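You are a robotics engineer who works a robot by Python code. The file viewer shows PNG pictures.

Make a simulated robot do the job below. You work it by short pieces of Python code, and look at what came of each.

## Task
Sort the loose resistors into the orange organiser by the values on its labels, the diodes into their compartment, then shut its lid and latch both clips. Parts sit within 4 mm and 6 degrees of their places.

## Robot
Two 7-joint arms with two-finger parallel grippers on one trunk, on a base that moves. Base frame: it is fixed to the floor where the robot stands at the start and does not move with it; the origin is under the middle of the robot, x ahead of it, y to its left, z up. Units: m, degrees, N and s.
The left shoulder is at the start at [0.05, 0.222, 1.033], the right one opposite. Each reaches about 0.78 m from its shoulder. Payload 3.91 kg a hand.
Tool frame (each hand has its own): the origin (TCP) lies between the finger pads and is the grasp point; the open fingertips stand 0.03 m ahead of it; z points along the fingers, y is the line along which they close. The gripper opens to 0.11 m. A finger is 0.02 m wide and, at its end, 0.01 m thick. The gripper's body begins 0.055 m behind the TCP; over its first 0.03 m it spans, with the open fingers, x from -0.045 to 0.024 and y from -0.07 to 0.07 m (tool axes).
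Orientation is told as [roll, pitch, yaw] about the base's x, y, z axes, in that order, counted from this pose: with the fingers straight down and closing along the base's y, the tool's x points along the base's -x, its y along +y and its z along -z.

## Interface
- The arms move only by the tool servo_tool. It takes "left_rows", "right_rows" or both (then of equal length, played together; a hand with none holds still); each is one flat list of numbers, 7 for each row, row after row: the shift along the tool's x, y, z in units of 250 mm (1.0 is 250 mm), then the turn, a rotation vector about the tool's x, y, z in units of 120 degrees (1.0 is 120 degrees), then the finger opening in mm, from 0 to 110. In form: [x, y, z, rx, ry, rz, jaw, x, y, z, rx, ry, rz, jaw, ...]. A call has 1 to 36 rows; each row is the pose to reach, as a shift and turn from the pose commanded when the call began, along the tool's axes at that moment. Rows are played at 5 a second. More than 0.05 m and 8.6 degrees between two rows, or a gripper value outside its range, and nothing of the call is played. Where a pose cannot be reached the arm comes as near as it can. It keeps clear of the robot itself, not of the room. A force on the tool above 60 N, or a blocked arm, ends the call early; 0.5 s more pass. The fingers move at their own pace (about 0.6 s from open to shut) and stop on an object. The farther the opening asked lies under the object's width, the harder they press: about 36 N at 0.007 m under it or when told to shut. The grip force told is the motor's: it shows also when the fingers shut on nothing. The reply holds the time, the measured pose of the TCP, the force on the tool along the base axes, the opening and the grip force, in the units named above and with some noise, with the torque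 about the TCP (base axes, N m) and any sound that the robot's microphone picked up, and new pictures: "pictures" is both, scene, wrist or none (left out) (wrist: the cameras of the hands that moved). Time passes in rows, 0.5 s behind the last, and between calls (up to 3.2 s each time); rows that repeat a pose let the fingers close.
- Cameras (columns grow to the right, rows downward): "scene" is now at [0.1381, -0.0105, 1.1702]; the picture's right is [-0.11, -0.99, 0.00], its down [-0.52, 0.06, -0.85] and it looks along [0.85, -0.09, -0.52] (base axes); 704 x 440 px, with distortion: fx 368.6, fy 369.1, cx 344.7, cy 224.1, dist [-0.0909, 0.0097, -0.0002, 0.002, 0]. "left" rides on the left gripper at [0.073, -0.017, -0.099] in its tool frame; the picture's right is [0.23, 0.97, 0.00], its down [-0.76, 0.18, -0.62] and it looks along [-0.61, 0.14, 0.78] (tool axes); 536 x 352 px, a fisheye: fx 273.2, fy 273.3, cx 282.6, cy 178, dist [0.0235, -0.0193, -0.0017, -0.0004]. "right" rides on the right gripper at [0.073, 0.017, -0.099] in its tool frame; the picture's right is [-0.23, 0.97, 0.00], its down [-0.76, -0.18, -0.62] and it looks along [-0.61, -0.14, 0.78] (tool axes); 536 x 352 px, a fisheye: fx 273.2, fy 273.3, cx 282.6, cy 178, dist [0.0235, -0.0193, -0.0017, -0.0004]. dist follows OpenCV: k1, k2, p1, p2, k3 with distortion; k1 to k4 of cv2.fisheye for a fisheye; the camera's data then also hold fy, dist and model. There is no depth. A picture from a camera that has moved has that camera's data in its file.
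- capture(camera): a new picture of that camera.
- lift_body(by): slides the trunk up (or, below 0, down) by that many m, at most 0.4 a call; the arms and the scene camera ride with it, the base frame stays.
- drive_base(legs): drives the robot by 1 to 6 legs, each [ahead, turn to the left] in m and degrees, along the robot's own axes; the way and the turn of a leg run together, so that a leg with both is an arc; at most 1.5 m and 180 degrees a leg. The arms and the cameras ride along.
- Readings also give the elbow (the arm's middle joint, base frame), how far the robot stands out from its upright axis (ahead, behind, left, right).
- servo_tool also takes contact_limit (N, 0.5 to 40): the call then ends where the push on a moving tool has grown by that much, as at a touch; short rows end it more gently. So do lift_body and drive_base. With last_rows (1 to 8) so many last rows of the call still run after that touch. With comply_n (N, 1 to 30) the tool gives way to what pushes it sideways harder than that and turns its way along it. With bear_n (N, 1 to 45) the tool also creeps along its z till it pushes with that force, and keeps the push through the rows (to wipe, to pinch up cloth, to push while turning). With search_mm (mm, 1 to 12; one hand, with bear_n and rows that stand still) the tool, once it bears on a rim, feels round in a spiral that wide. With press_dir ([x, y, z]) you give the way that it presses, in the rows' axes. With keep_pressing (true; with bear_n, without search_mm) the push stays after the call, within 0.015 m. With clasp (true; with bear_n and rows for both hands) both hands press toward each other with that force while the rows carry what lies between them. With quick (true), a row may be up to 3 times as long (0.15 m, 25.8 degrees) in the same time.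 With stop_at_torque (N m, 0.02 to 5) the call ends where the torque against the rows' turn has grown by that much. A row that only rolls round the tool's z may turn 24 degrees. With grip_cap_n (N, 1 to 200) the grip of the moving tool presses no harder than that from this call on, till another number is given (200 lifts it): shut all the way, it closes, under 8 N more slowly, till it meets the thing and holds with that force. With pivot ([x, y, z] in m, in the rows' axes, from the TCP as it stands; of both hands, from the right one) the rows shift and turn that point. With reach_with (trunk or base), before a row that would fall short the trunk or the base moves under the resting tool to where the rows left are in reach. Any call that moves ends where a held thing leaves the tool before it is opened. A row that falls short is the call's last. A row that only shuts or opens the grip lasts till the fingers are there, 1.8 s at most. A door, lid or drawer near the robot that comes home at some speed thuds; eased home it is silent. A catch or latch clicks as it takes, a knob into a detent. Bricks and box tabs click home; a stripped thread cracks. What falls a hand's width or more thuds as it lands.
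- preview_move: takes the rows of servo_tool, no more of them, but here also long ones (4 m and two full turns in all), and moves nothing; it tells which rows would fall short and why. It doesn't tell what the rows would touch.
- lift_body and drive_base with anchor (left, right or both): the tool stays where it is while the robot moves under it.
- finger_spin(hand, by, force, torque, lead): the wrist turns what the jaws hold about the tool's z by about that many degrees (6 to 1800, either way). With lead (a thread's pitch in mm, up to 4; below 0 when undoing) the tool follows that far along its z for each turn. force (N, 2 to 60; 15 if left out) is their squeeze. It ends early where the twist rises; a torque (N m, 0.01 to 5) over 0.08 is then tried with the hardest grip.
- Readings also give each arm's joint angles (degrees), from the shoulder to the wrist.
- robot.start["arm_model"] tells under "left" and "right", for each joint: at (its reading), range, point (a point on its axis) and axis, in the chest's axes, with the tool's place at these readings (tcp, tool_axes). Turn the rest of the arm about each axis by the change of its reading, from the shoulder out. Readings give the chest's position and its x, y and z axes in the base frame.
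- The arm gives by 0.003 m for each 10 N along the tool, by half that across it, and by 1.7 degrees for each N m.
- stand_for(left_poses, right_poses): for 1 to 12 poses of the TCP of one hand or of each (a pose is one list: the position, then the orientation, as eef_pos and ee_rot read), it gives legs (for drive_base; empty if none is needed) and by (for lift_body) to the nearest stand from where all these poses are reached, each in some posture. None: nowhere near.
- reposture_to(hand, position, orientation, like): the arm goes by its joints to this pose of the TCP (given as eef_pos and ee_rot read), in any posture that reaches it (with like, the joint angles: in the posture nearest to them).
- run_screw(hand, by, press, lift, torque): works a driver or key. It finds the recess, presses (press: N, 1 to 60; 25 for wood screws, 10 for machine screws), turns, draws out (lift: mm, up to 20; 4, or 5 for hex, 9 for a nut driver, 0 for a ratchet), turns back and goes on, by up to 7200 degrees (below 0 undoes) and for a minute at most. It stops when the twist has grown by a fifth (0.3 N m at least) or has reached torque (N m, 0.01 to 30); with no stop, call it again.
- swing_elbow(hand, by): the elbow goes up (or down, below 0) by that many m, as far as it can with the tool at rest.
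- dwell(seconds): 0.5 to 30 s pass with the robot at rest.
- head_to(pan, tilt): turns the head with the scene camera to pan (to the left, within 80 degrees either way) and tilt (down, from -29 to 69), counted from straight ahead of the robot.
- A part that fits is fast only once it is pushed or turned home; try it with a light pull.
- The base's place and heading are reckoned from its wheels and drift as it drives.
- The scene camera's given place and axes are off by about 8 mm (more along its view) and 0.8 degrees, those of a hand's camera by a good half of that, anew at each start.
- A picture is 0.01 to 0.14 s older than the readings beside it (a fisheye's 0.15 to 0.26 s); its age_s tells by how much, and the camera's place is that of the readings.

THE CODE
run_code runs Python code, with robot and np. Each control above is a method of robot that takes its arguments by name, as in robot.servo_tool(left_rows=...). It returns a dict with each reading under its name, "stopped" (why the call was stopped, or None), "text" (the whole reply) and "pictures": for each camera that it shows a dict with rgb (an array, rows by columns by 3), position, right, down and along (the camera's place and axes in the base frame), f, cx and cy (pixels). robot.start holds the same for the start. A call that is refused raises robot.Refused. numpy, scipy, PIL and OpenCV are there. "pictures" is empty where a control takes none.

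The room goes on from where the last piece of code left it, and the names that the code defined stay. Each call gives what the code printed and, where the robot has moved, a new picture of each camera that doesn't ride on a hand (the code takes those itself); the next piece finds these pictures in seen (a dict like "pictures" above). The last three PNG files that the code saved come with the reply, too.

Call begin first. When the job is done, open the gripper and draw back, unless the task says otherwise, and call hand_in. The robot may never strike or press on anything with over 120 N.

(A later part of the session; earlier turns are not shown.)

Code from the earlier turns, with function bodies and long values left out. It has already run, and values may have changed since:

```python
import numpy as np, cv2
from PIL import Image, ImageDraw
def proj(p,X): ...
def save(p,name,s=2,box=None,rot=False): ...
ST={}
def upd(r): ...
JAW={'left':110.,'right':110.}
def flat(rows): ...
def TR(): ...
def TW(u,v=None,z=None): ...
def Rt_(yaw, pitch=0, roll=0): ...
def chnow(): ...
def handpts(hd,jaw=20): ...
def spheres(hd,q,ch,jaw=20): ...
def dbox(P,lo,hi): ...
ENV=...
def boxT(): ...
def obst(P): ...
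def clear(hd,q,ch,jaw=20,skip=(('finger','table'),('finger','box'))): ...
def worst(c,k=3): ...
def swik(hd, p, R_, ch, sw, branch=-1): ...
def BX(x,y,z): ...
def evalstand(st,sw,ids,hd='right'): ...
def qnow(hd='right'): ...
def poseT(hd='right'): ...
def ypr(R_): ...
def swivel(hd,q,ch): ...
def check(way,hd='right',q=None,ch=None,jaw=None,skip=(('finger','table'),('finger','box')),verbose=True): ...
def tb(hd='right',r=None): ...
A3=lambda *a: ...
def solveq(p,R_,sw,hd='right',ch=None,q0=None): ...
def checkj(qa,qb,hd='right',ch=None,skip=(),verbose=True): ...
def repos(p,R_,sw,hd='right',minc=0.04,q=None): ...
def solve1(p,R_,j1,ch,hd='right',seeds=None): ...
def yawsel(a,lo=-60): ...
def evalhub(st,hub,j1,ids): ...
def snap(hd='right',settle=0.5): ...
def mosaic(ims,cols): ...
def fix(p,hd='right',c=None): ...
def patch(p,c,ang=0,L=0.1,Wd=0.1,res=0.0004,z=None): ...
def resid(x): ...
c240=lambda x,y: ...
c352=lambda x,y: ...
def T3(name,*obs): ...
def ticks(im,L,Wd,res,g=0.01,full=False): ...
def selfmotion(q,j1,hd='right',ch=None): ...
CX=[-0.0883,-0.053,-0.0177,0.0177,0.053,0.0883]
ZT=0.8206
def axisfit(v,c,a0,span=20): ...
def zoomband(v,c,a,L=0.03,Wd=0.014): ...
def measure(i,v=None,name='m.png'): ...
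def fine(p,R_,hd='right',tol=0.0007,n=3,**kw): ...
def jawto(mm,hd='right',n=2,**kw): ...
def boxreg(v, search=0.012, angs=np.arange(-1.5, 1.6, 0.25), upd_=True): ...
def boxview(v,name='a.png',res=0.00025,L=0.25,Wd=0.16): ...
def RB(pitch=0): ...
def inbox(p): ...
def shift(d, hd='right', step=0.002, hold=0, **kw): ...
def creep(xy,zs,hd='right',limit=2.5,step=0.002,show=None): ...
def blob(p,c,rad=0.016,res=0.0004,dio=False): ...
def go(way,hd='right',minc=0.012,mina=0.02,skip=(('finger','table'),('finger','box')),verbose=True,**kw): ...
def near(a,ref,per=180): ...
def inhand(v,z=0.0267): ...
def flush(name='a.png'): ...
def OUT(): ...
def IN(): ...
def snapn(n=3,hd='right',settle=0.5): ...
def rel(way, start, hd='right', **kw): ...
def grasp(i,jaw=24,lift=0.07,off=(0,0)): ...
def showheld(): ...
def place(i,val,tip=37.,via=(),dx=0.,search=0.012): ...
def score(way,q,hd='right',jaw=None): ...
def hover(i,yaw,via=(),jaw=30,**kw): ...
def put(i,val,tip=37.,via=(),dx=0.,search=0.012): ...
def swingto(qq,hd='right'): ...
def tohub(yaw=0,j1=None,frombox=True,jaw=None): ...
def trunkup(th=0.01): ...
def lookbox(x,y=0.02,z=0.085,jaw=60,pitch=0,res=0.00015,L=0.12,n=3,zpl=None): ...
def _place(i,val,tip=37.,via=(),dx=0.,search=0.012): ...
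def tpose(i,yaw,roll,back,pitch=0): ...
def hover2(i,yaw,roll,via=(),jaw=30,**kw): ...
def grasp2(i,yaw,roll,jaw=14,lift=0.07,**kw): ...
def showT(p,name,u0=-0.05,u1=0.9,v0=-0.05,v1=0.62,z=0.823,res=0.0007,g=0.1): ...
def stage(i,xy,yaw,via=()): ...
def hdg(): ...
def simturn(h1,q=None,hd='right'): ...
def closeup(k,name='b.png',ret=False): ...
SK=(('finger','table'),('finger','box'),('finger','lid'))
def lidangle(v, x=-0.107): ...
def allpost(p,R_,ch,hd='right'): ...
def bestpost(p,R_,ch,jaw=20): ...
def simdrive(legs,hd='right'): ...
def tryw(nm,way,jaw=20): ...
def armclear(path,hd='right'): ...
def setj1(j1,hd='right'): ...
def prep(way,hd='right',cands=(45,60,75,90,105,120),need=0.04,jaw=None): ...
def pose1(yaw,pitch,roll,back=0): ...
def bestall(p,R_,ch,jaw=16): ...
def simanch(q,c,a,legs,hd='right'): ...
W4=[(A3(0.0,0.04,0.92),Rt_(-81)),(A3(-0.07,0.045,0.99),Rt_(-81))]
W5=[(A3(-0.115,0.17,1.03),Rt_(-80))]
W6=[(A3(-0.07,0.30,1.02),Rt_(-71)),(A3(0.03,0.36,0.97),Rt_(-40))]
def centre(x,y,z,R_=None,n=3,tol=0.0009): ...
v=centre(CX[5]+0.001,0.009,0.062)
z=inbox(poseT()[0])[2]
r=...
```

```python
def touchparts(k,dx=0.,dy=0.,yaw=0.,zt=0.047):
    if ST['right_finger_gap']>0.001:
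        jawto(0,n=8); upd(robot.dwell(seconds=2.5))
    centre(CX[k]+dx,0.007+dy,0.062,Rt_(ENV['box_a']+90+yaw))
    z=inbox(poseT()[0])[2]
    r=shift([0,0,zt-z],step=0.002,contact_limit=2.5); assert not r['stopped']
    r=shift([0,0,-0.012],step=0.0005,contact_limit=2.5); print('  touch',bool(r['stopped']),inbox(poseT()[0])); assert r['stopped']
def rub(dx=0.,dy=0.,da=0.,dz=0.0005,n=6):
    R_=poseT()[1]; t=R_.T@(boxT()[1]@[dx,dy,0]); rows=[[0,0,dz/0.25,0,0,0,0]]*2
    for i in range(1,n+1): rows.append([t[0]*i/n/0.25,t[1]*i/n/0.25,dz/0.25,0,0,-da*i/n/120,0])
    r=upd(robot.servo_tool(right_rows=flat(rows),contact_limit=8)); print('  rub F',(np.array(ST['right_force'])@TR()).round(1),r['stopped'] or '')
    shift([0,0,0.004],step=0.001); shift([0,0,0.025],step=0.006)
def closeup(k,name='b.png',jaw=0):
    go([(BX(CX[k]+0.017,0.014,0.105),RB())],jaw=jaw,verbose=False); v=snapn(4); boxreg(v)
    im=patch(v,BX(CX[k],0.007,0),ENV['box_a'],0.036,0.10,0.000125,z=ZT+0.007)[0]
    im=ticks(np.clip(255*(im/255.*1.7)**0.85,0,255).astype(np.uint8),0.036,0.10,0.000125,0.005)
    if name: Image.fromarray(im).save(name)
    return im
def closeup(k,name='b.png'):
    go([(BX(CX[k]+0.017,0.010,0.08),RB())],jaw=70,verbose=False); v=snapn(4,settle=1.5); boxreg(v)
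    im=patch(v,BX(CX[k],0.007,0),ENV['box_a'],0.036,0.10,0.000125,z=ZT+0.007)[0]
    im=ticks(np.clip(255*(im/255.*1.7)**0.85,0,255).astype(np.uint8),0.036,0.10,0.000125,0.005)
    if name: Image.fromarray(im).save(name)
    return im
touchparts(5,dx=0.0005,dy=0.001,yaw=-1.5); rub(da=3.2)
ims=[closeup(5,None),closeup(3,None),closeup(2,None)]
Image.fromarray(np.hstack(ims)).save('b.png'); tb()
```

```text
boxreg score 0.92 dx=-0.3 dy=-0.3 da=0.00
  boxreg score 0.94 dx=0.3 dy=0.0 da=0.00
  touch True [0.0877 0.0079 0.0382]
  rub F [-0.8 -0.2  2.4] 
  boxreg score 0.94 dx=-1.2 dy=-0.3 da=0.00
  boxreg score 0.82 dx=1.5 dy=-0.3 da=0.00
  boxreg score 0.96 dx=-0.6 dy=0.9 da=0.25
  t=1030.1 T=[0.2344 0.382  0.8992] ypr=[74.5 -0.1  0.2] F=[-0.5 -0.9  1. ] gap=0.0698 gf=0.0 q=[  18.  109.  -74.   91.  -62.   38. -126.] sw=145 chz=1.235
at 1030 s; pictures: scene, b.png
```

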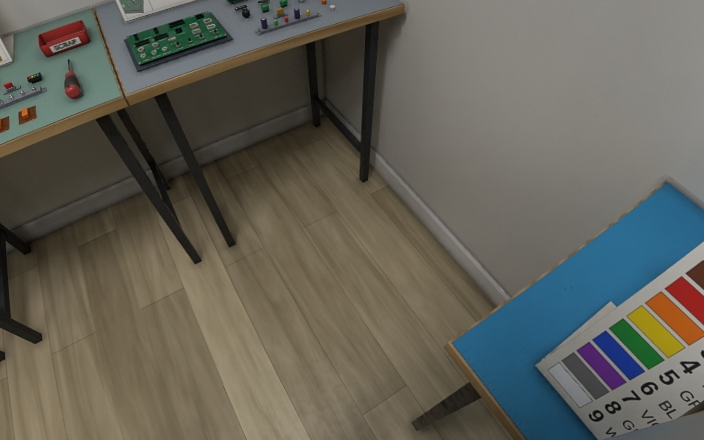

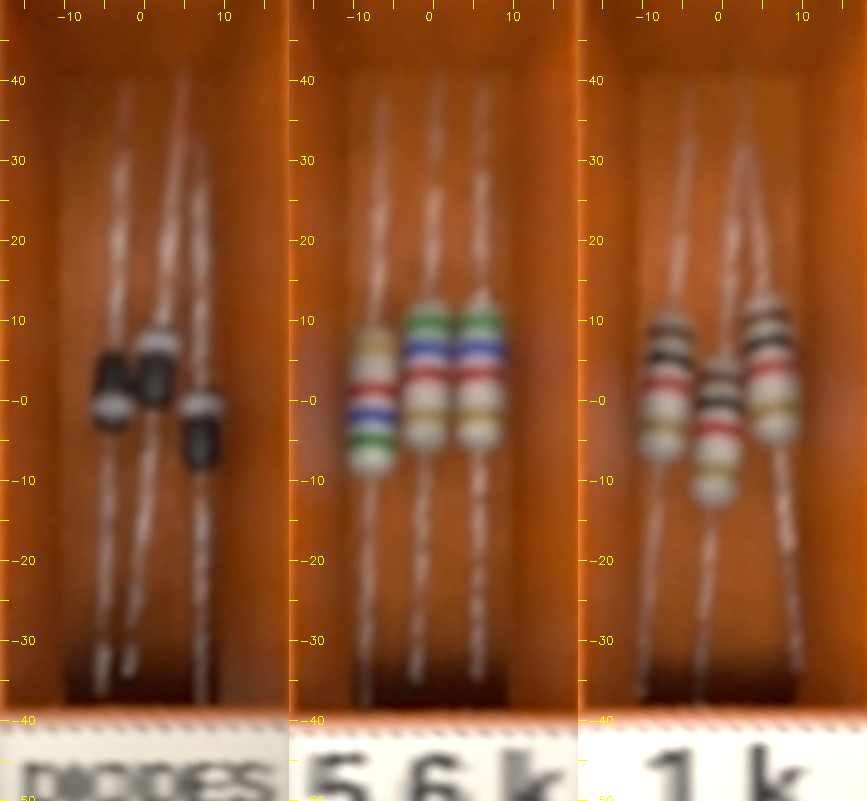

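```python
prep([(BX(CX[2],0.007,0.062),RB()),(BX(CX[2],0.007,0.038),)],cands=(0,15,30,45),need=0.035)
touchparts(2,dx=-0.0012,dy=0.001,zt=0.048); rub(dx=0.0038,dz=0.0006)
ims=[closeup(2,None)]
Image.fromarray(np.hstack(ims)).save('b.png')
```

```text
boxreg score 0.97 dx=0.3 dy=-2.1 da=0.00
  touch True [-0.0183  0.0085  0.0377]
  rub F [-1.9  1.5  2. ] 
  boxreg score 0.98 dx=3.3 dy=1.8 da=0.00
at 1052 s; pictures: scene, b.png
```

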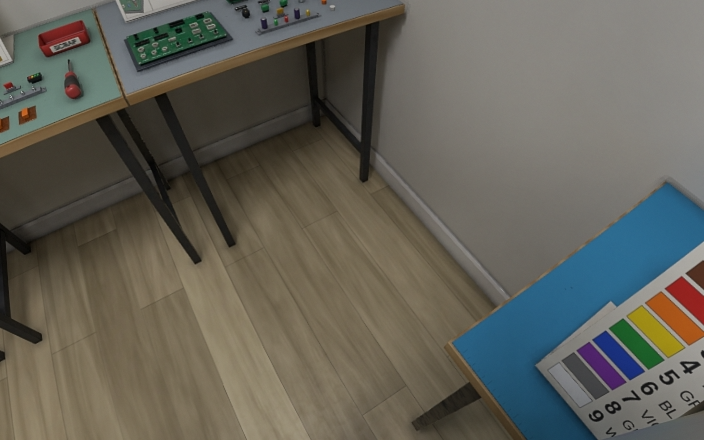

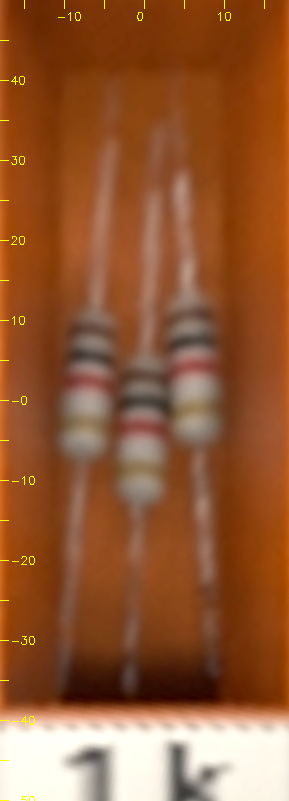

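```python
ims=[closeup(4,None)]
go([(BX(-0.02,0.01,0.09),RB())]); prep([(BX(CX[0]+0.017,0.01,0.08),RB())],cands=(15,30,45,60))
ims+=[closeup(1,None),closeup(0,None)]
Image.fromarray(np.hstack(ims)).save('b.png'); tb()
```

```text
boxreg score 0.90 dx=-2.4 dy=0.0 da=-0.25
  go [0.223 0.384 0.909] ypr=[74.  0. -0.] e=5mm q=[  16.  109.  -70.   92.  -63.   40. -124.] path[hand-lid:29 finger-lid:37] now[fore-chart:84]
  boxreg score 0.93 dx=1.8 dy=0.0 da=0.00
  boxreg score 0.97 dx=0.6 dy=-1.5 da=0.25
  t=1059.6 T=[0.1716 0.3988 0.9029] ypr=[74.1 -0.1  0.2] F=[ 0.7 -0.3 -0.3] gap=0.0703 gf=0.1 q=[  14.  102.  -59.   87.  -71.   48. -117.] sw=132 chz=1.235
at 1060 s; pictures: scene, b.png
```

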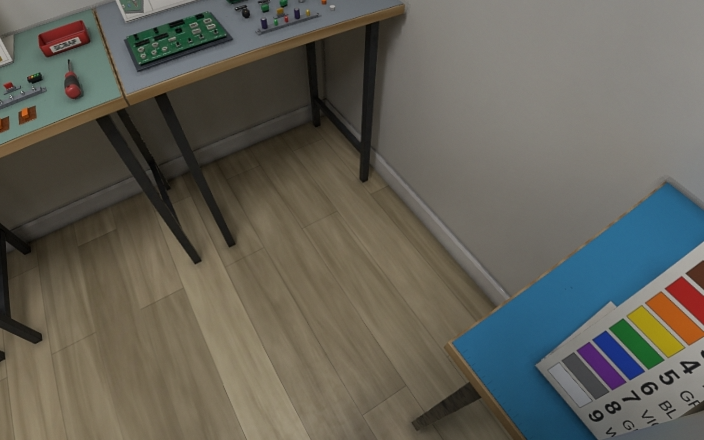

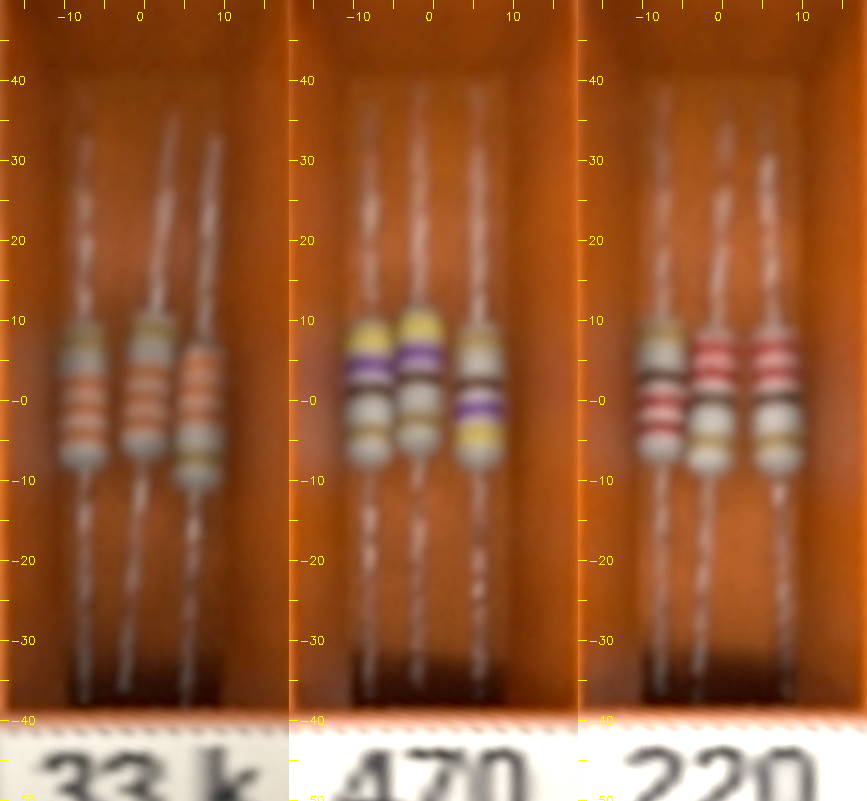

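```python
go([(BX(-0.03,-0.01,0.2),RB())],jaw=110); prep([(A3(0.40,0.38,1.03),Rt_(0))],cands=(0,15,30,45,60))
go([(A3(0.40,0.38,1.03),Rt_(0))],astep=8); s1=snapn(2,settle=1.5)
go([(A3(0.36,0.37,1.02),Rt_(-90,-8))],astep=8); s2=snapn(2)
go([(A3(0.2,0.37,1.03),Rt_(-110,-8))],astep=8); s3=snapn(2)
ims=[cv2.resize(s['rgb'][:230][::-1,::-1],None,fx=2,fy=2,interpolation=cv2.INTER_CUBIC) for s in (s1,s2,s3)]
Image.fromarray(np.clip(np.vstack(ims)*1.3,0,255).astype(np.uint8)).save('a.png')
```

```text
go [0.205 0.368 1.019] ypr=[74.  0.  0.] e=2mm q=[  22.  124.  -64.  102.  -59.   52. -122.] path[hand-lid:42 finger-lid:44] now[fore-chart:134]
  go [0.399 0.378 1.032] ypr=[ 0. -0.  0.] e=3mm q=[ 28. 132. -94.  86. -34.  50. -93.] path[finger-lid:41 cam-chart:60] now[fore-chart:147]
  go [0.361 0.372 1.02 ] ypr=[-91.  -8.   0.] e=2mm q=[ -1. 128. -85.  85.  -8.  51. -14.] path[finger-lid:59 hand-rib:70] now[fore-wall:133]
  go [0.199 0.368 1.033] ypr=[-110.   -8.    0.] e=3mm q=[-20. 138. -58.  95.   1.  47.  18.] path[finger-lid:63 cam-wall:89] now[fore-wall:136]
at 1070 s; pictures: scene, a.png
```

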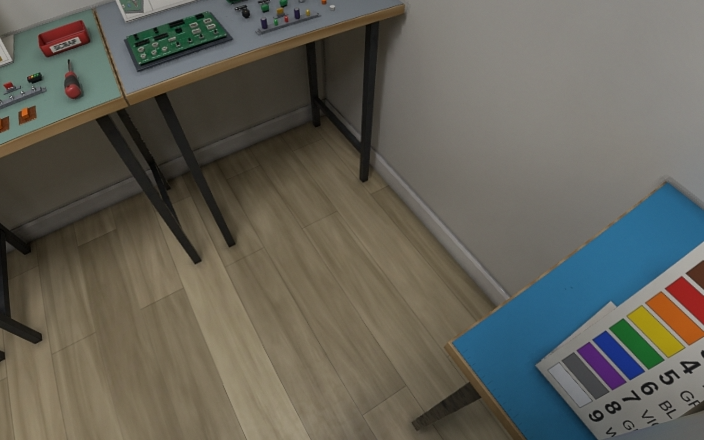

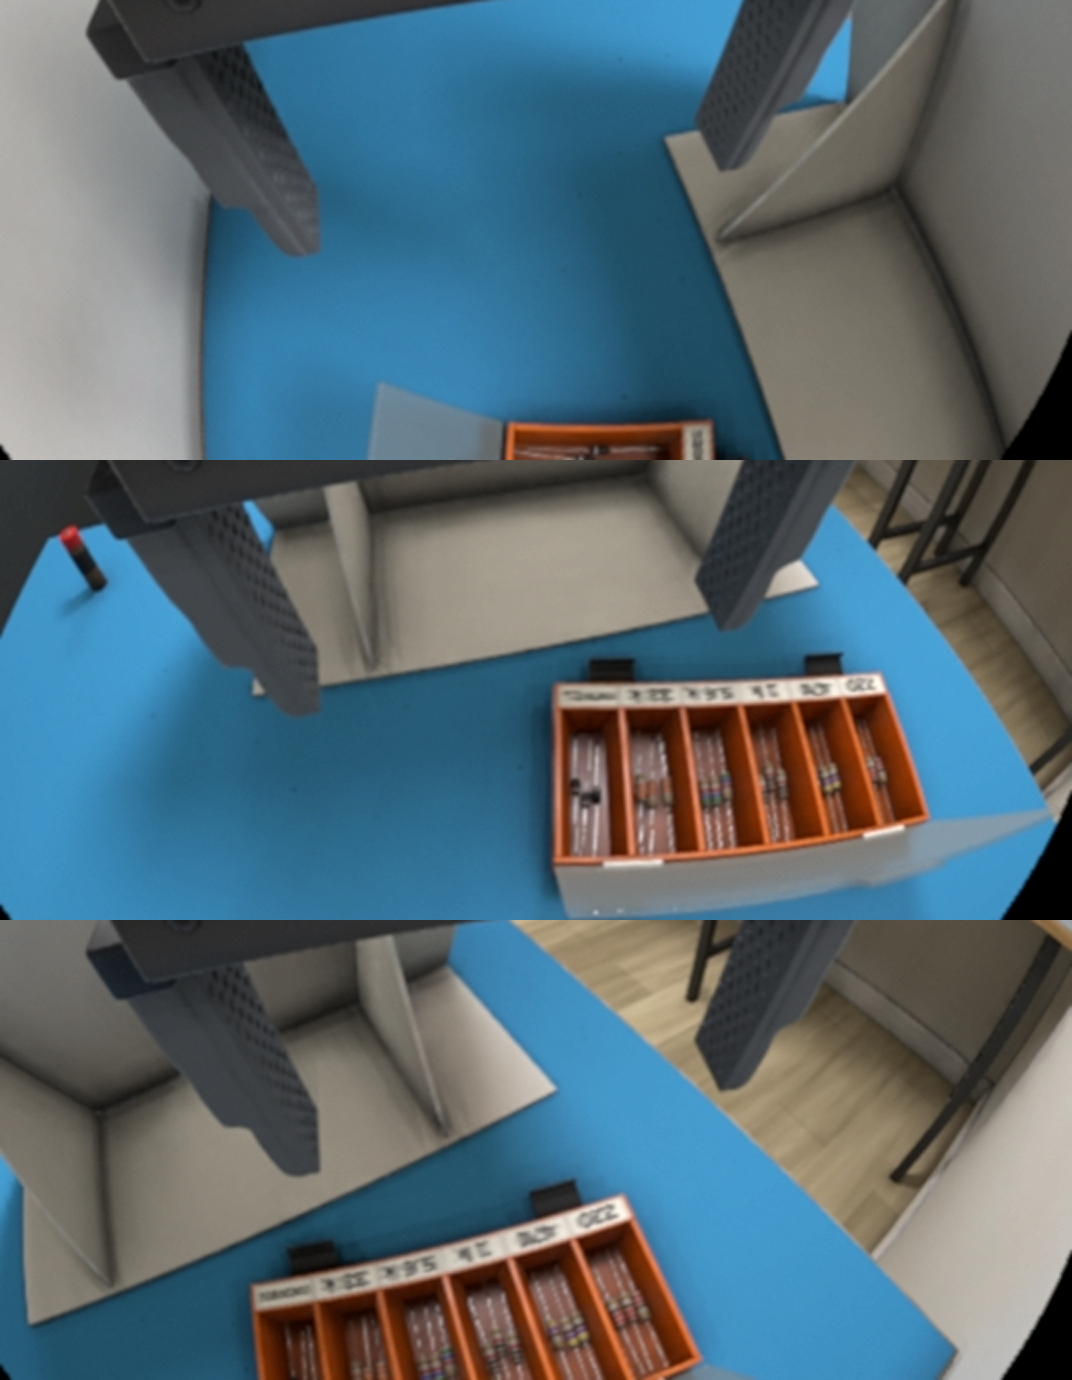

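```python
RP=Rt_(ENV['box_a']); XL=-0.04
def cage(th):
    d=np.interp(th,[0,20,35,60,90],[45,45,35,20,12])/1000; t=np.radians(th); r=0.108-d
    jaw=max(d*np.cos(t)*1000+7,10)
    yr=0.055-r*np.cos(t)+0.0015*np.sin(t); zt=0.0285+r*np.sin(t)+0.0015*np.cos(t)
    return BX(XL,yr-jaw/2000,zt+0.03),jaw
def cagemove(ths,limit=4):
    p0,R0_=poseT(); rows=[]
    for th in ths:
        p,j=cage(th); rows.append(list(R0_.T@(p-p0)/0.25)+[0,0,0,j])
    check([(cage(t)[0],R0_) for t in ths[::3]+[ths[-1]]],jaw=j,skip=SK+(('hand','lid'),('cam','lid')))
    JAW['right']=float(j); r=upd(robot.servo_tool(right_rows=flat(rows),contact_limit=limit)); tb('right',r); return r
def lidpic(v,angs,name):
    im=Image.fromarray(v['rgb']).crop((0,0,536,240)).resize((1340,600),Image.BICUBIC).rotate(180); d=ImageDraw.Draw(im)
    for a in angs:
        P=[(np.array([536,240])-0.5-proj(v,TW(BX(xx,0.055-0.108*np.cos(np.radians(a)),0.029+0.108*np.sin(np.radians(a))))))*2.5 for xx in(-0.107,-0.08,0.107)]
        for q in P: d.ellipse([q[0]-3,q[1]-3,q[0]+3,q[1]+3],outline=(255,255,0))
        d.text((P[0][0]+5,P[0][1]-5),str(a),fill=(255,255,0))
    im.save(name)
robot.servo_tool(right_rows=[0,0,0,0,0,0,40.],grip_cap_n=200); JAW['right']=40.
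go([(BX(XL,0.083,0.2),RP)],astep=8)
v=snapn(2); lidpic(v,(90,100,106,112),'a.png')
```

```text
go [0.223 0.462 1.019] ypr=[-16.   0.  -1.] e=3mm q=[ -7. 119. -51.  73. -34.  55. -58.] path[finger-lid:38 cam-wall:47] now[fore-wall:68]
at 1074 s; pictures: scene, a.png
```

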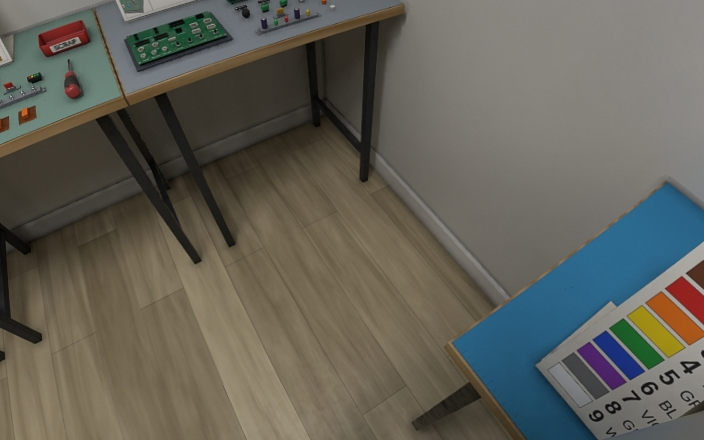

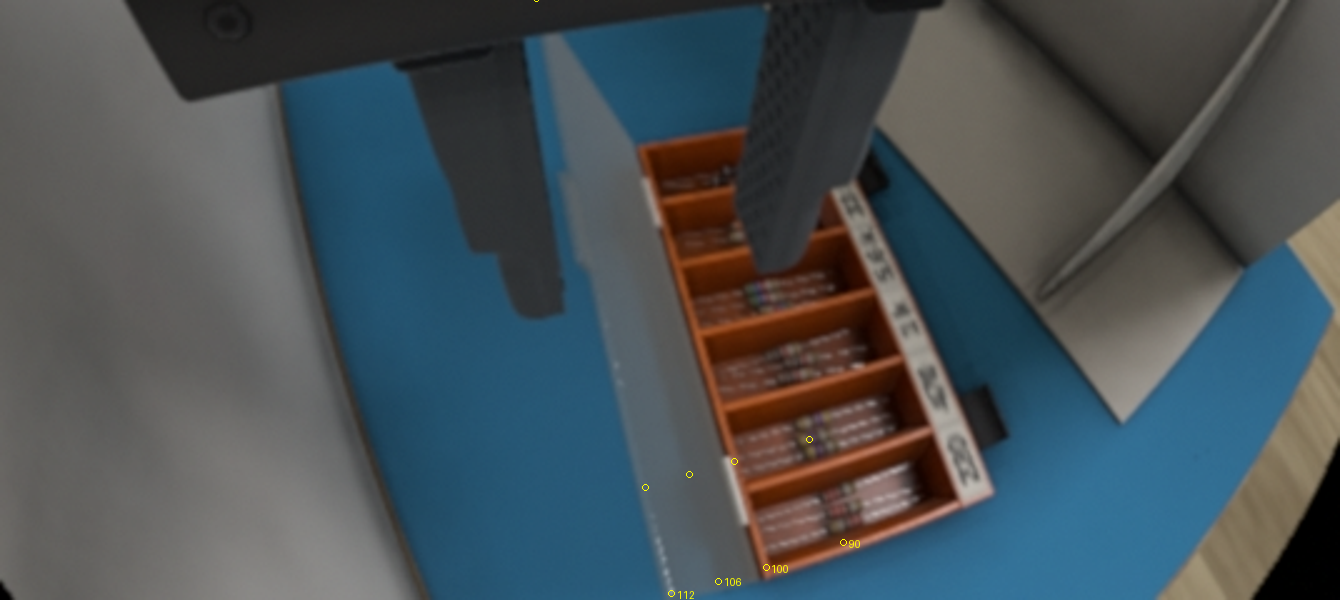

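```python
ENV['lid']=112.
SK2=SK+(('hand','lid'),('cam','lid'))
def cagerows(seq,limit=5):
    # seq: (front face y, tip z, jaw) in mm, box frame
    p0,R0_=poseT(); rows=[]; way=[]
    for yf,zt,j in seq:
        p=BX(0,(yf+j/2)/1000,zt/1000+0.03); way.append((p,R0_)); rows.append(list(R0_.T@(p-p0)/0.25)+[0,0,0,float(j)])
    q,err,c,m,W=check(way[::4]+[way[-1]],jaw=seq[-1][2],skip=SK2); assert err<0.003 and min(v for k,v in W.items() if k[1] in('chart','rib','wall'))>0.015
    JAW['right']=float(j); r=upd(robot.servo_tool(right_rows=flat(rows),contact_limit=limit)); tb('right',r); print('  box',inbox(poseT()[0])); return r
def lerp(a,b,n): return [tuple(np.array(a)+(np.array(b)-np.array(a))*(i+1)/n) for i in range(n)]
def onfinger(th):
    t=np.radians(th); return (55-116*np.cos(t)-1,max(28.5+116*np.sin(t)-14,33.5),float(np.clip(20/np.tan(max(t,0.01)),14,108)))
go([(BX(0,0.096,0.19),RP)],jaw=30)
r=cagerows(lerp((81,160,30),(81,122,30),12)); assert not r['stopped']
r=cagerows(lerp((81,122,30),(84,122,14),3)+lerp((84,122,14),(14,122,14),26)+[onfinger(a) for a in (67,65,63,61)])
v=snapn(2); lidpic(v,(50,60,70,80),'a.png')
```

```text
go [0.263 0.46  1.009] ypr=[-16.   0.  -0.] e=2mm q=[ -1. 118. -61.  72. -32.  53. -63.] path[finger-lid:33 cam-wall:51] now[fore-wall:71]
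  sim q=[ -3. 113. -59.  70. -33.  50. -63.] sw=154 err=0.0000 limit J2:30 | cam-wall:51 hand-wall:56 fore-wall:68 finger-wall:85
  t=1077.9 T=[0.2654 0.4631 0.9729] ypr=[-15.8   0.3  -0.1] F=[-0.6 -0.3  0.3] gap=0.0301 gf=0.1 q=[ -2. 113. -60.  70. -34.  51. -63.] sw=154 chz=1.235 
   > stops so far: 2
  box [0.0013 0.0978 0.1523]
  sim q=[ -3. 124. -65.  98. -34.  33. -54.] sw=161 err=0.0000 limit J2:23 | cam-wall:52 hand-wall:57 fore-wall:70 hand-rib:87
  t=1084.9 T=[0.2403 0.3737 0.9657] ypr=[-15.8   0.2  -0.1] F=[ 0.1 -0.7 -1.4] gap=0.0137 gf=0.1 q=[ -2. 124. -65.  98. -35.  33. -54.] sw=161 chz=1.235 
   > stops so far: 2
  box [0.0012 0.005  0.1451]
at 1085 s; pictures: scene, a.png
```

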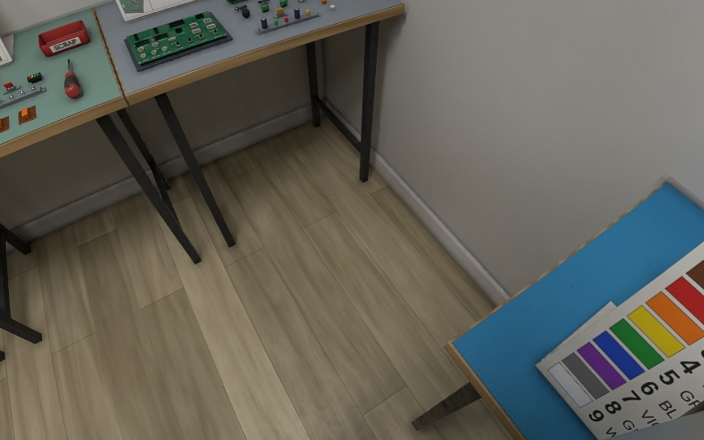

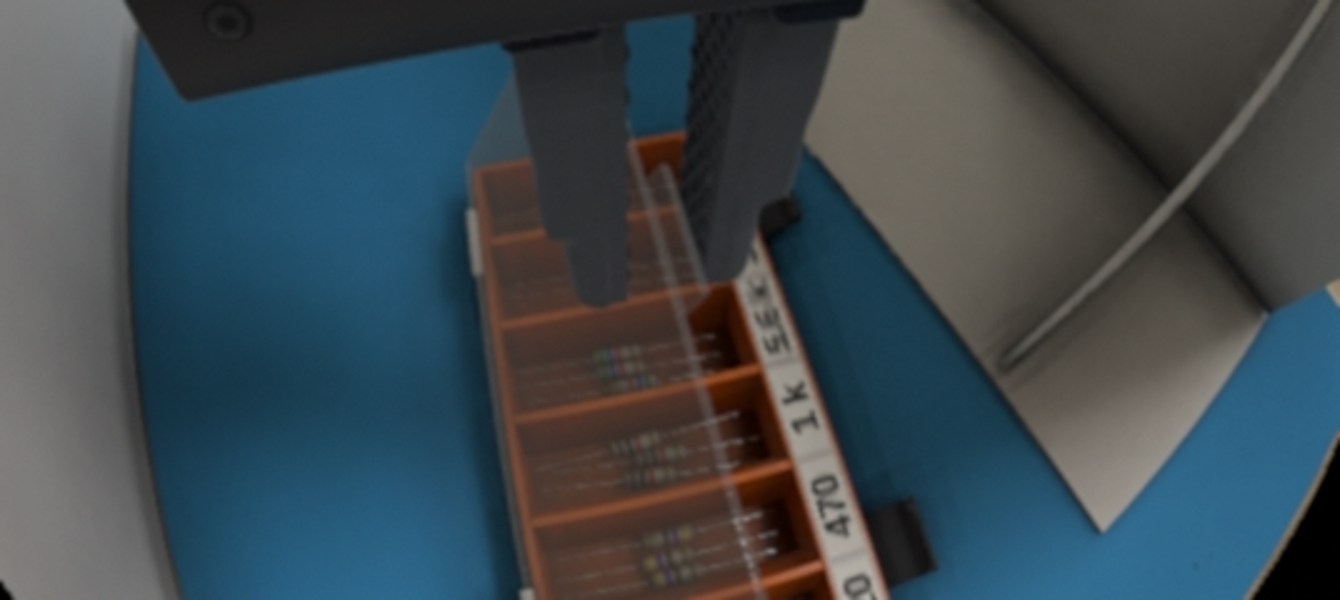

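```python
r=cagerows([onfinger(a) for a in np.linspace(59.5,24,28)]); assert not r['stopped']
v=snapn(2); save(v,'a.png',2,rot=True,box=(0,0,536,240))
seq=[]
for yf in np.linspace(-52.4,-64.5,34):
    t=np.arccos(min(1,(55-1-yf)/116)); seq.append((yf,max(28.5+116*np.sin(t)-15.5,33.5),float(np.clip(22/np.tan(max(t,0.01)),45,108))))
r=cagerows(seq)
v=snapn(2); save(v,'b.png',2,rot=True,box=(0,0,536,240))
```

```text
sim q=[-11. 120. -61. 103. -39.  22. -47.] sw=165 err=0.0000 limit J2:22 | hand-rib:53 fore-chart:64 fore-rib:70 finger-rib:73
  t=1091.5 T=[0.2283 0.3413 0.9125] ypr=[-15.7   0.3   0.2] F=[-0.5  0.5  0.7] gap=0.0452 gf=0.1 q=[-12. 120. -61. 103. -39.  22. -46.] sw=166 chz=1.235 
   > heard: thud
   > stops so far: 2
  box [-0.0016 -0.0294  0.0919]
  sim q=[-14. 113. -59.  96. -41.  23. -48.] sw=164 err=0.0000 limit J2:28 | hand-rib:39 finger-rib:45 fore-chart:63 fore-rib:71
  t=1099.2 T=[0.2351 0.3585 0.884 ] ypr=[-15.7   0.    0. ] F=[0.9 0.8 0.6] gap=0.1087 gf=0.1 q=[-16. 114. -58.  96. -38.  23. -49.] sw=165 chz=1.236 
   > stops so far: 2
  box [ 0.0003 -0.0111  0.0634]
at 1100 s; pictures: scene, a.png, b.png
```

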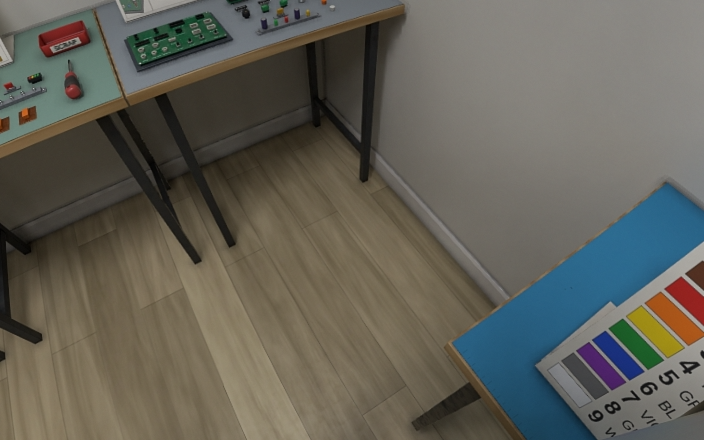

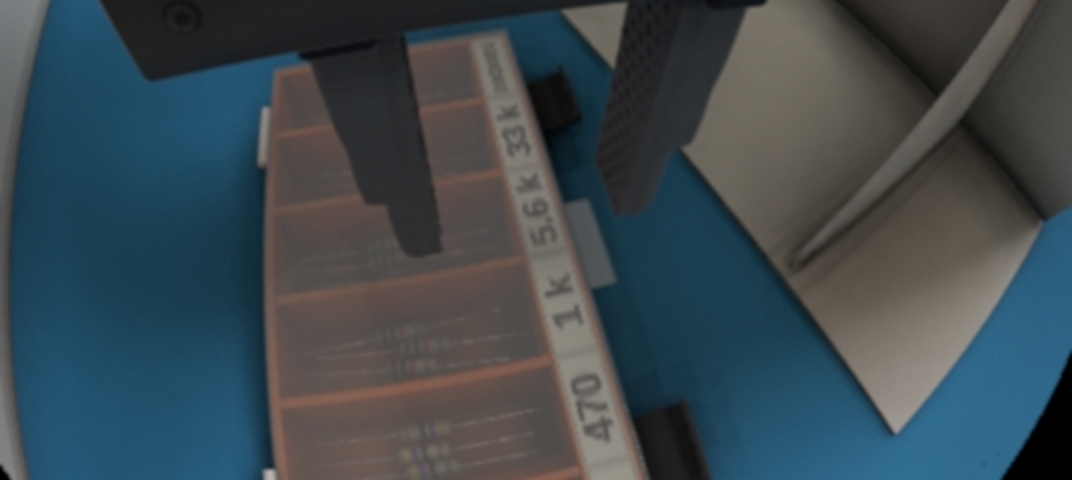

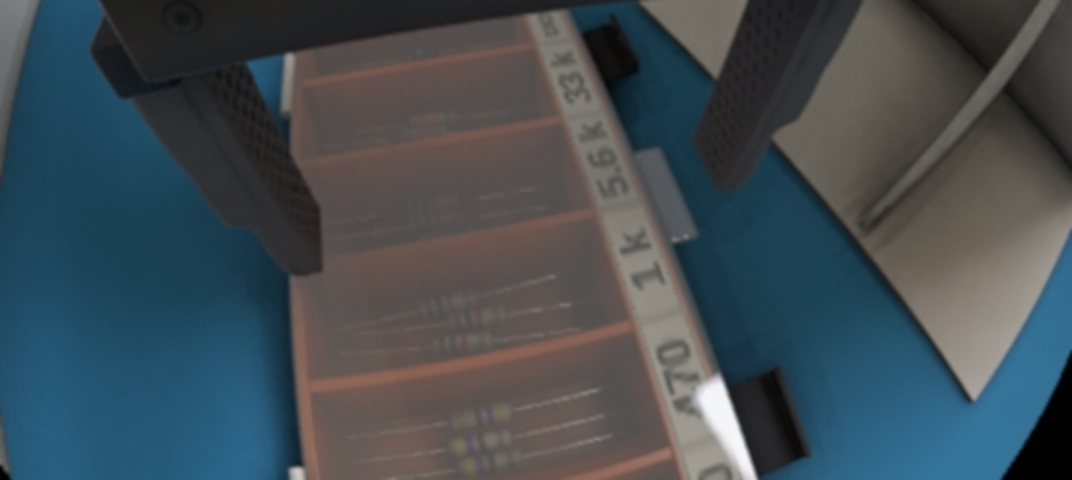

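```python
ENV['lid']=0.
shift([0,0,0.03],step=0.01)
def closeup2(k,name=None):
    go([(BX(CX[k]+0.017,0.010,0.08),RB())],jaw=70,verbose=False,astep=8,skip=SK); v=snapn(6,settle=0.7); boxreg(v)
    im=patch(v,BX(CX[k],0.007,0),ENV['box_a'],0.03,0.10,0.00013,z=ZT+0.007)[0].astype(float)
    core=im[100:650]; lo=np.percentile(core,1,axis=(0,1)); hi=np.percentile(core,99.7,axis=(0,1))
    im=np.clip((im-lo*0.92)/(hi-lo*0.92).max()*235,0,255).astype(np.uint8)
    return ticks(im,0.03,0.10,0.00013,0.005)
go([(BX(-0.02,0.01,0.10),RB())],jaw=70,astep=8)
ims=[closeup2(k) for k in (0,1,2,3,4,5)]
Image.fromarray(np.hstack(ims)).save('b.png'); tb()
```

```text
go [0.219 0.384 0.921] ypr=[74. -0. -0.] e=2mm q=[   9.  112.  -65.   92.  -58.   38. -127.] path[finger-lid:37 cam-rib:49] now[fore-chart:91]
  boxreg score 0.90 dx=-1.2 dy=3.0 da=-0.25
  boxreg score 0.67 dx=0.9 dy=1.2 da=-0.50
Traceback (most recent call last):
  File "code125", line 11, in <module>
    ims=[closeup2(k) for k in (0,1,2,3,4,5)]
         ~~~~~~~~^^^
  File "code125", line 5, in closeup2
    go([(BX(CX[k]+0.017,0.010,0.08),RB())],jaw=70,verbose=False,astep=8,skip=SK); v=snapn(6,settle=0.7); boxreg(v)
                                                                                                         ~~~~~~^^^
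AssertionError: 0.672749400138855
at 1106 s; pictures: scene
```

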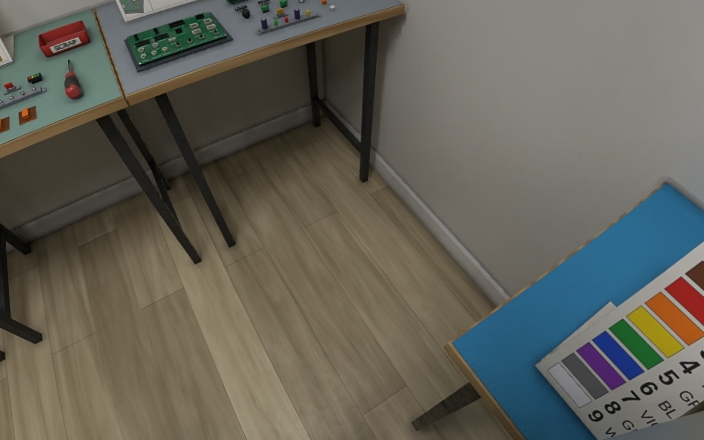

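```python
import inspect
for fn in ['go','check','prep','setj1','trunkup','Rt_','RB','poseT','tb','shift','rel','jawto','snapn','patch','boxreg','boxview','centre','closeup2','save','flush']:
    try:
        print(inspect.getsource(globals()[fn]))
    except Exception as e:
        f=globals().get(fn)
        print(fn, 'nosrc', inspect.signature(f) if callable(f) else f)
print(ENV)
print(poseT())
```

```text
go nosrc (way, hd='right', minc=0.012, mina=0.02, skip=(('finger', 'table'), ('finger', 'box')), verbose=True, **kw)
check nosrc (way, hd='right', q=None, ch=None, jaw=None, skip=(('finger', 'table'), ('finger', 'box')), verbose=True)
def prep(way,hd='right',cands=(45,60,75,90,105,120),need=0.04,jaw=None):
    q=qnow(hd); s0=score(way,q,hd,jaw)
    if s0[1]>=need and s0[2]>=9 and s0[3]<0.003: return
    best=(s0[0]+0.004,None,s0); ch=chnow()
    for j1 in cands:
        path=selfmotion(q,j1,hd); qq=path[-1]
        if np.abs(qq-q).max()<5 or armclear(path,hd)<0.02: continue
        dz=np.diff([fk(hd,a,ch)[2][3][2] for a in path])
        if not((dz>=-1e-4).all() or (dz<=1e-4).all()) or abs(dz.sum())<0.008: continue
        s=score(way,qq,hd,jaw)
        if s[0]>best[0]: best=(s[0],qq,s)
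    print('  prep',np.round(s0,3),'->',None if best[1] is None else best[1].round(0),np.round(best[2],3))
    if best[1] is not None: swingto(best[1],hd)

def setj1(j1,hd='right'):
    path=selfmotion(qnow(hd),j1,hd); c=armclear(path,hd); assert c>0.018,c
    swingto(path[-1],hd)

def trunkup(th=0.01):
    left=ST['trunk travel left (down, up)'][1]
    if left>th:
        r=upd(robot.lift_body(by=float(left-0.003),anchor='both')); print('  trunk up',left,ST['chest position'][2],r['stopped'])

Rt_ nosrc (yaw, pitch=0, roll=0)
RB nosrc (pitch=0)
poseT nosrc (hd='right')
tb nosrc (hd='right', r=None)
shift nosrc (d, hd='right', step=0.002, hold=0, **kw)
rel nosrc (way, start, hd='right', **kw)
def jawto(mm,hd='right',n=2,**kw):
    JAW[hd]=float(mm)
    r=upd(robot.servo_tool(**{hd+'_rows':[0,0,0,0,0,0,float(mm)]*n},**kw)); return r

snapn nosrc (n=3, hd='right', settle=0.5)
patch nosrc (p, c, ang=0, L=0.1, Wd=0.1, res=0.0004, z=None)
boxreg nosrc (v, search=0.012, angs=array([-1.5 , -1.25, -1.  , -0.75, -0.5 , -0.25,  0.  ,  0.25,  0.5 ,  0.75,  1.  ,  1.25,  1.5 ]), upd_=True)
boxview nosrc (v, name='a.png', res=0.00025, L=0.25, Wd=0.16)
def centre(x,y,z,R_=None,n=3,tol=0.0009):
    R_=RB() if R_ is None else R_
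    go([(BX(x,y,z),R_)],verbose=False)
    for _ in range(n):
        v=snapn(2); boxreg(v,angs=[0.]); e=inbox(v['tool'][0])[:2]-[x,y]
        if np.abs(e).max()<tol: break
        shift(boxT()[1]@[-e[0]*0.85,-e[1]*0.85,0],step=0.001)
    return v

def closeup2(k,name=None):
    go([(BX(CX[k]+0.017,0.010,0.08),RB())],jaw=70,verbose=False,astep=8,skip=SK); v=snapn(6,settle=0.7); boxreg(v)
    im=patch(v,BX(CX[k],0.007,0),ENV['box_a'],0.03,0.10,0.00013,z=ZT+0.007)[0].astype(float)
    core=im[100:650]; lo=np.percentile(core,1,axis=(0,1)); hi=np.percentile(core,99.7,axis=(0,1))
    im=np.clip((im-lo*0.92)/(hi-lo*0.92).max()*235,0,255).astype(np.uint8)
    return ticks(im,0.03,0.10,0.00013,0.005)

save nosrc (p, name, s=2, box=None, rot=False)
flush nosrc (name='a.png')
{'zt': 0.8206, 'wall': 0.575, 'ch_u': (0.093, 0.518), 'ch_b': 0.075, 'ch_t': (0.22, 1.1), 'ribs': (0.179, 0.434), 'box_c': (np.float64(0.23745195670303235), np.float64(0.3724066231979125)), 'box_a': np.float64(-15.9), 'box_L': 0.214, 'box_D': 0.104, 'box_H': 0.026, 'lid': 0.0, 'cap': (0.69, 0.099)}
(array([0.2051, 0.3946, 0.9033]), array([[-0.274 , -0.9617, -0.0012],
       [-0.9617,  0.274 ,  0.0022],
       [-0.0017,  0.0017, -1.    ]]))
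at 1106 s; pictures: none, as the robot has not moved
```

```python
v=snapn(4)
save(v,'a.png',2)
print(v.keys())
print(boxreg(v,upd_=False))
boxview(v,'b.png')
print(ST.keys())
print(SK,SK2)
```

```text
dict_keys(['position', 'right', 'down', 'along', 'f', 'cx', 'cy', 'fy', 'dist', 'model', 'age_s', 'rgb', 'tool'])
  boxreg score 0.68 dx=0.9 dy=1.2 da=-0.50
(0.6790269017219543, np.float64(-0.5), 0.0009, 0.0012)
dict_keys(['stopped', 'time', 'left_eef_pos', 'left_ee_rot', 'left_force', 'left_mean force', 'left_torque', 'left_finger_gap', 'left_gripper_force', 'left_joint angles', 'left_elbow', 'right_eef_pos', 'right_ee_rot', 'right_force', 'right_mean force', 'right_torque', 'right_finger_gap', 'right_gripper_force', 'right_joint angles', 'right_elbow', 'trunk travel left (down, up)', 'robot x, y, heading', 'stands out', 'chest position', 'chest axes', 'head pan, tilt', "left joints allow a turn about the tool's z of", "right joints allow a turn about the tool's z of", 'stopped in row 13 (right hand)', 'stopped in row 5 (right hand)', 'stopped in row 14 (right hand)', 'stopped in row 8 (right hand)', 'stopped in row 15 (right hand)', 'stopped in row 11 (right hand)', 'stopped in row 3 (right hand)', 'stopped in row 12 (right hand)', 'stops so far', 'stopped in leg 1', 'stopped in row 6 (right hand)', 'stopped in row 16 (right hand)', 'stopped in row 19 (right hand)', 'stopped in row 20 (right hand)', 'heard'])
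(('finger', 'table'), ('finger', 'box'), ('finger', 'lid')) (('finger', 'table'), ('finger', 'box'), ('finger', 'lid'), ('hand', 'lid'), ('cam', 'lid'))
at 1107 s; pictures: scene, a.png, b.png
```

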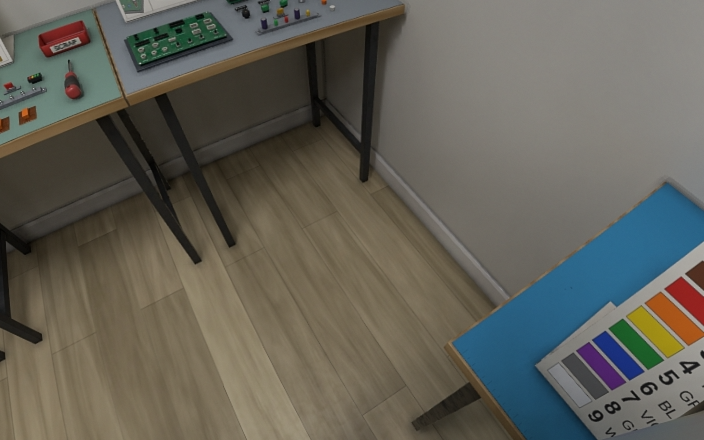

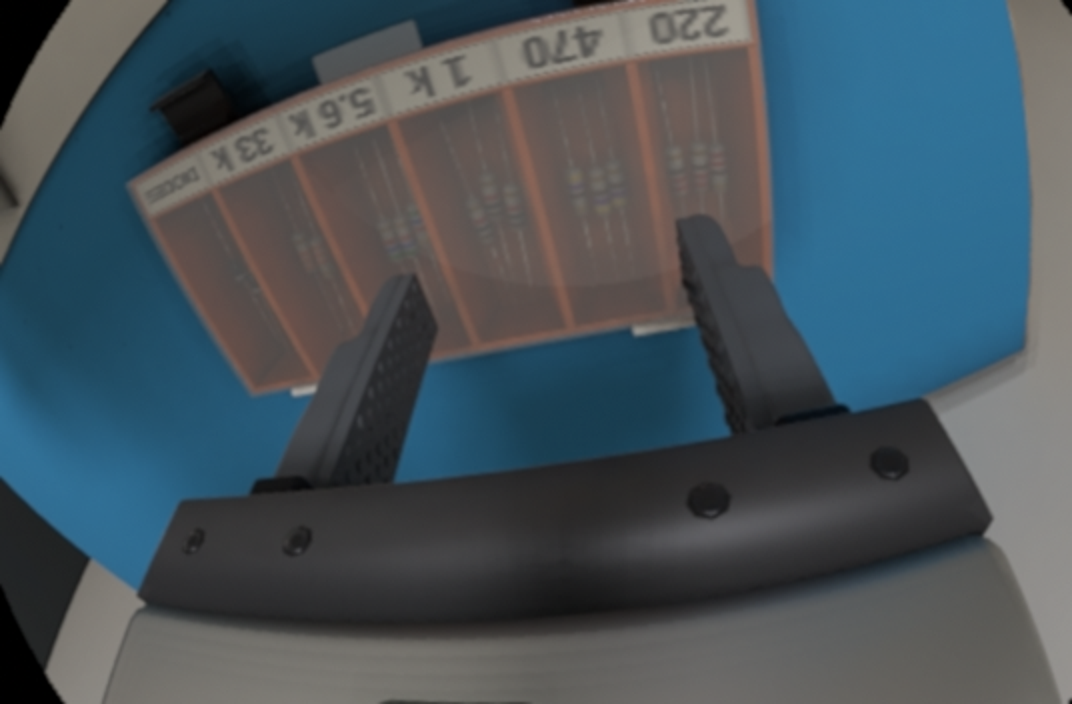

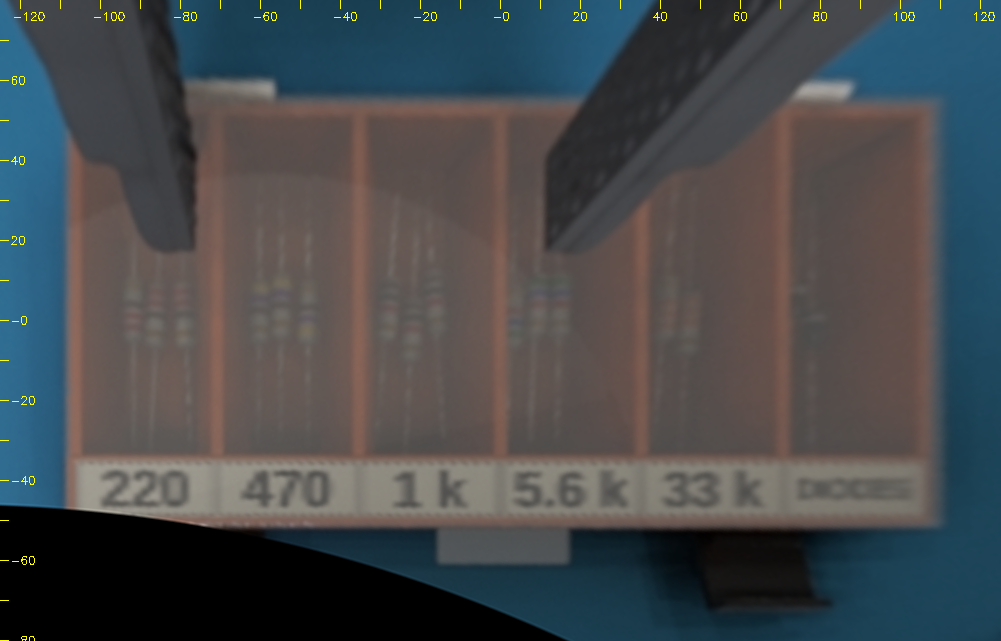

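```python
from PIL import Image
def closeup3(k):
    go([(BX(CX[k]+0.017,0.002,0.08),RB())],jaw=70,verbose=False,astep=8,skip=SK); v=snapn(8,settle=0.7)
    s=boxreg(v,upd_=False)
    c=BX(CX[k]+s[2],0.007+s[3],0)
    im=patch(v,c,ENV['box_a'],0.03,0.10,0.00013,z=ZT+0.007)[0].astype(float)
    core=im[100:650]; lo=np.percentile(core,1,axis=(0,1)); hi=np.percentile(core,99.7,axis=(0,1))
    im=np.clip((im-lo*0.97)/(hi-lo*0.97).max()*235,0,255).astype(np.uint8)
    return ticks(im,0.03,0.10,0.00013,0.005)
ims=[np.array(closeup3(k)) for k in range(6)]
Image.fromarray(np.hstack(ims)).save('a.png')
```

```text
boxreg score 0.91 dx=2.7 dy=1.5 da=0.00
  boxreg score 0.91 dx=0.6 dy=1.2 da=0.00
  boxreg score 0.91 dx=0.3 dy=1.5 da=0.00
  boxreg score 0.92 dx=-0.6 dy=1.5 da=0.00
  boxreg score 0.88 dx=-0.9 dy=1.2 da=0.25
  boxreg score 0.85 dx=-1.5 dy=1.8 da=0.50
at 1115 s; pictures: scene, a.png
```

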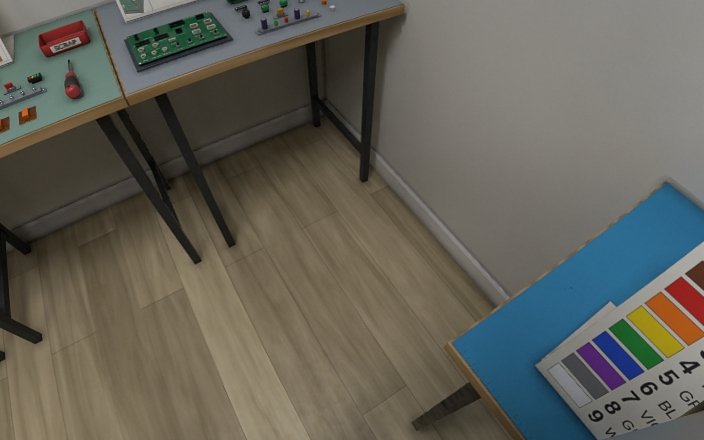

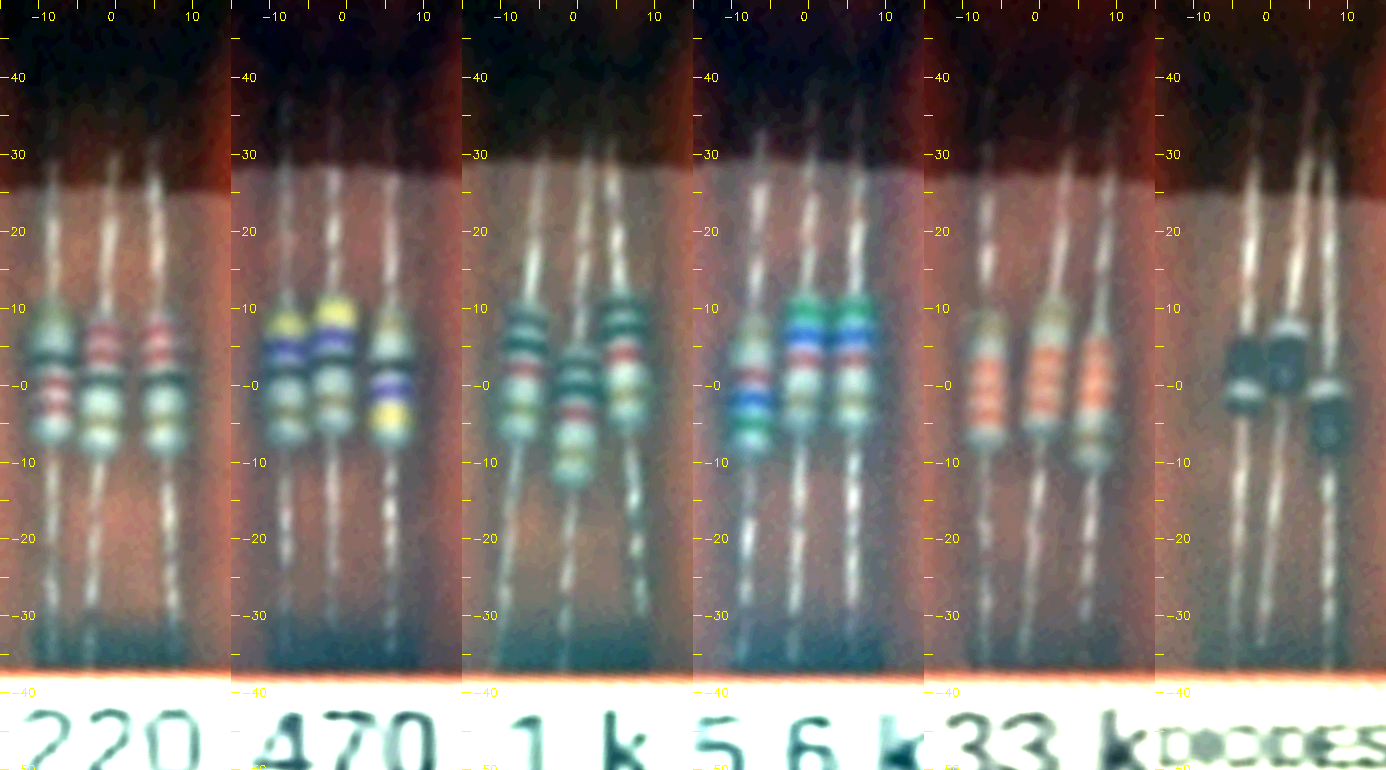

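```python
way=[(BX(-0.04,0.0,0.085),RB()),(BX(-0.05,-0.03,0.075),RB())]
go(way,jaw=70,skip=SK)
v1=snapn(6); print(boxreg(v1))
save(v1,'a.png',2,rot=True,box=(0,0,536,240))
boxview(v1,'b.png')
print(inbox(v1['position']) , inbox(v1['tool'][0]))
tb()
```

```text
go [0.182 0.358 0.897] ypr=[74. -0.  0.] e=2mm q=[   1.  109.  -56.   98.  -68.   35. -112.] path[cam-rib:33 fore-chart:60] now[fore-rib:65]
  boxreg score 0.86 dx=0.9 dy=3.0 da=0.00
(0.8624461889266968, np.float64(0.0), 0.0009, 0.0029999999999999996)
[ 0.4221 -0.2671  0.1769] [-0.0504 -0.0316  0.0763]
  t=1116.7 T=[0.182  0.3585 0.8969] ypr=[74.2 -0.1  0.2] F=[ 1.3 -0.6 -0.2] gap=0.0696 gf=0.2 q=[   1.  109.  -56.   98.  -68.   35. -112.] sw=145 chz=1.236
at 1117 s; pictures: scene, a.png, b.png
```

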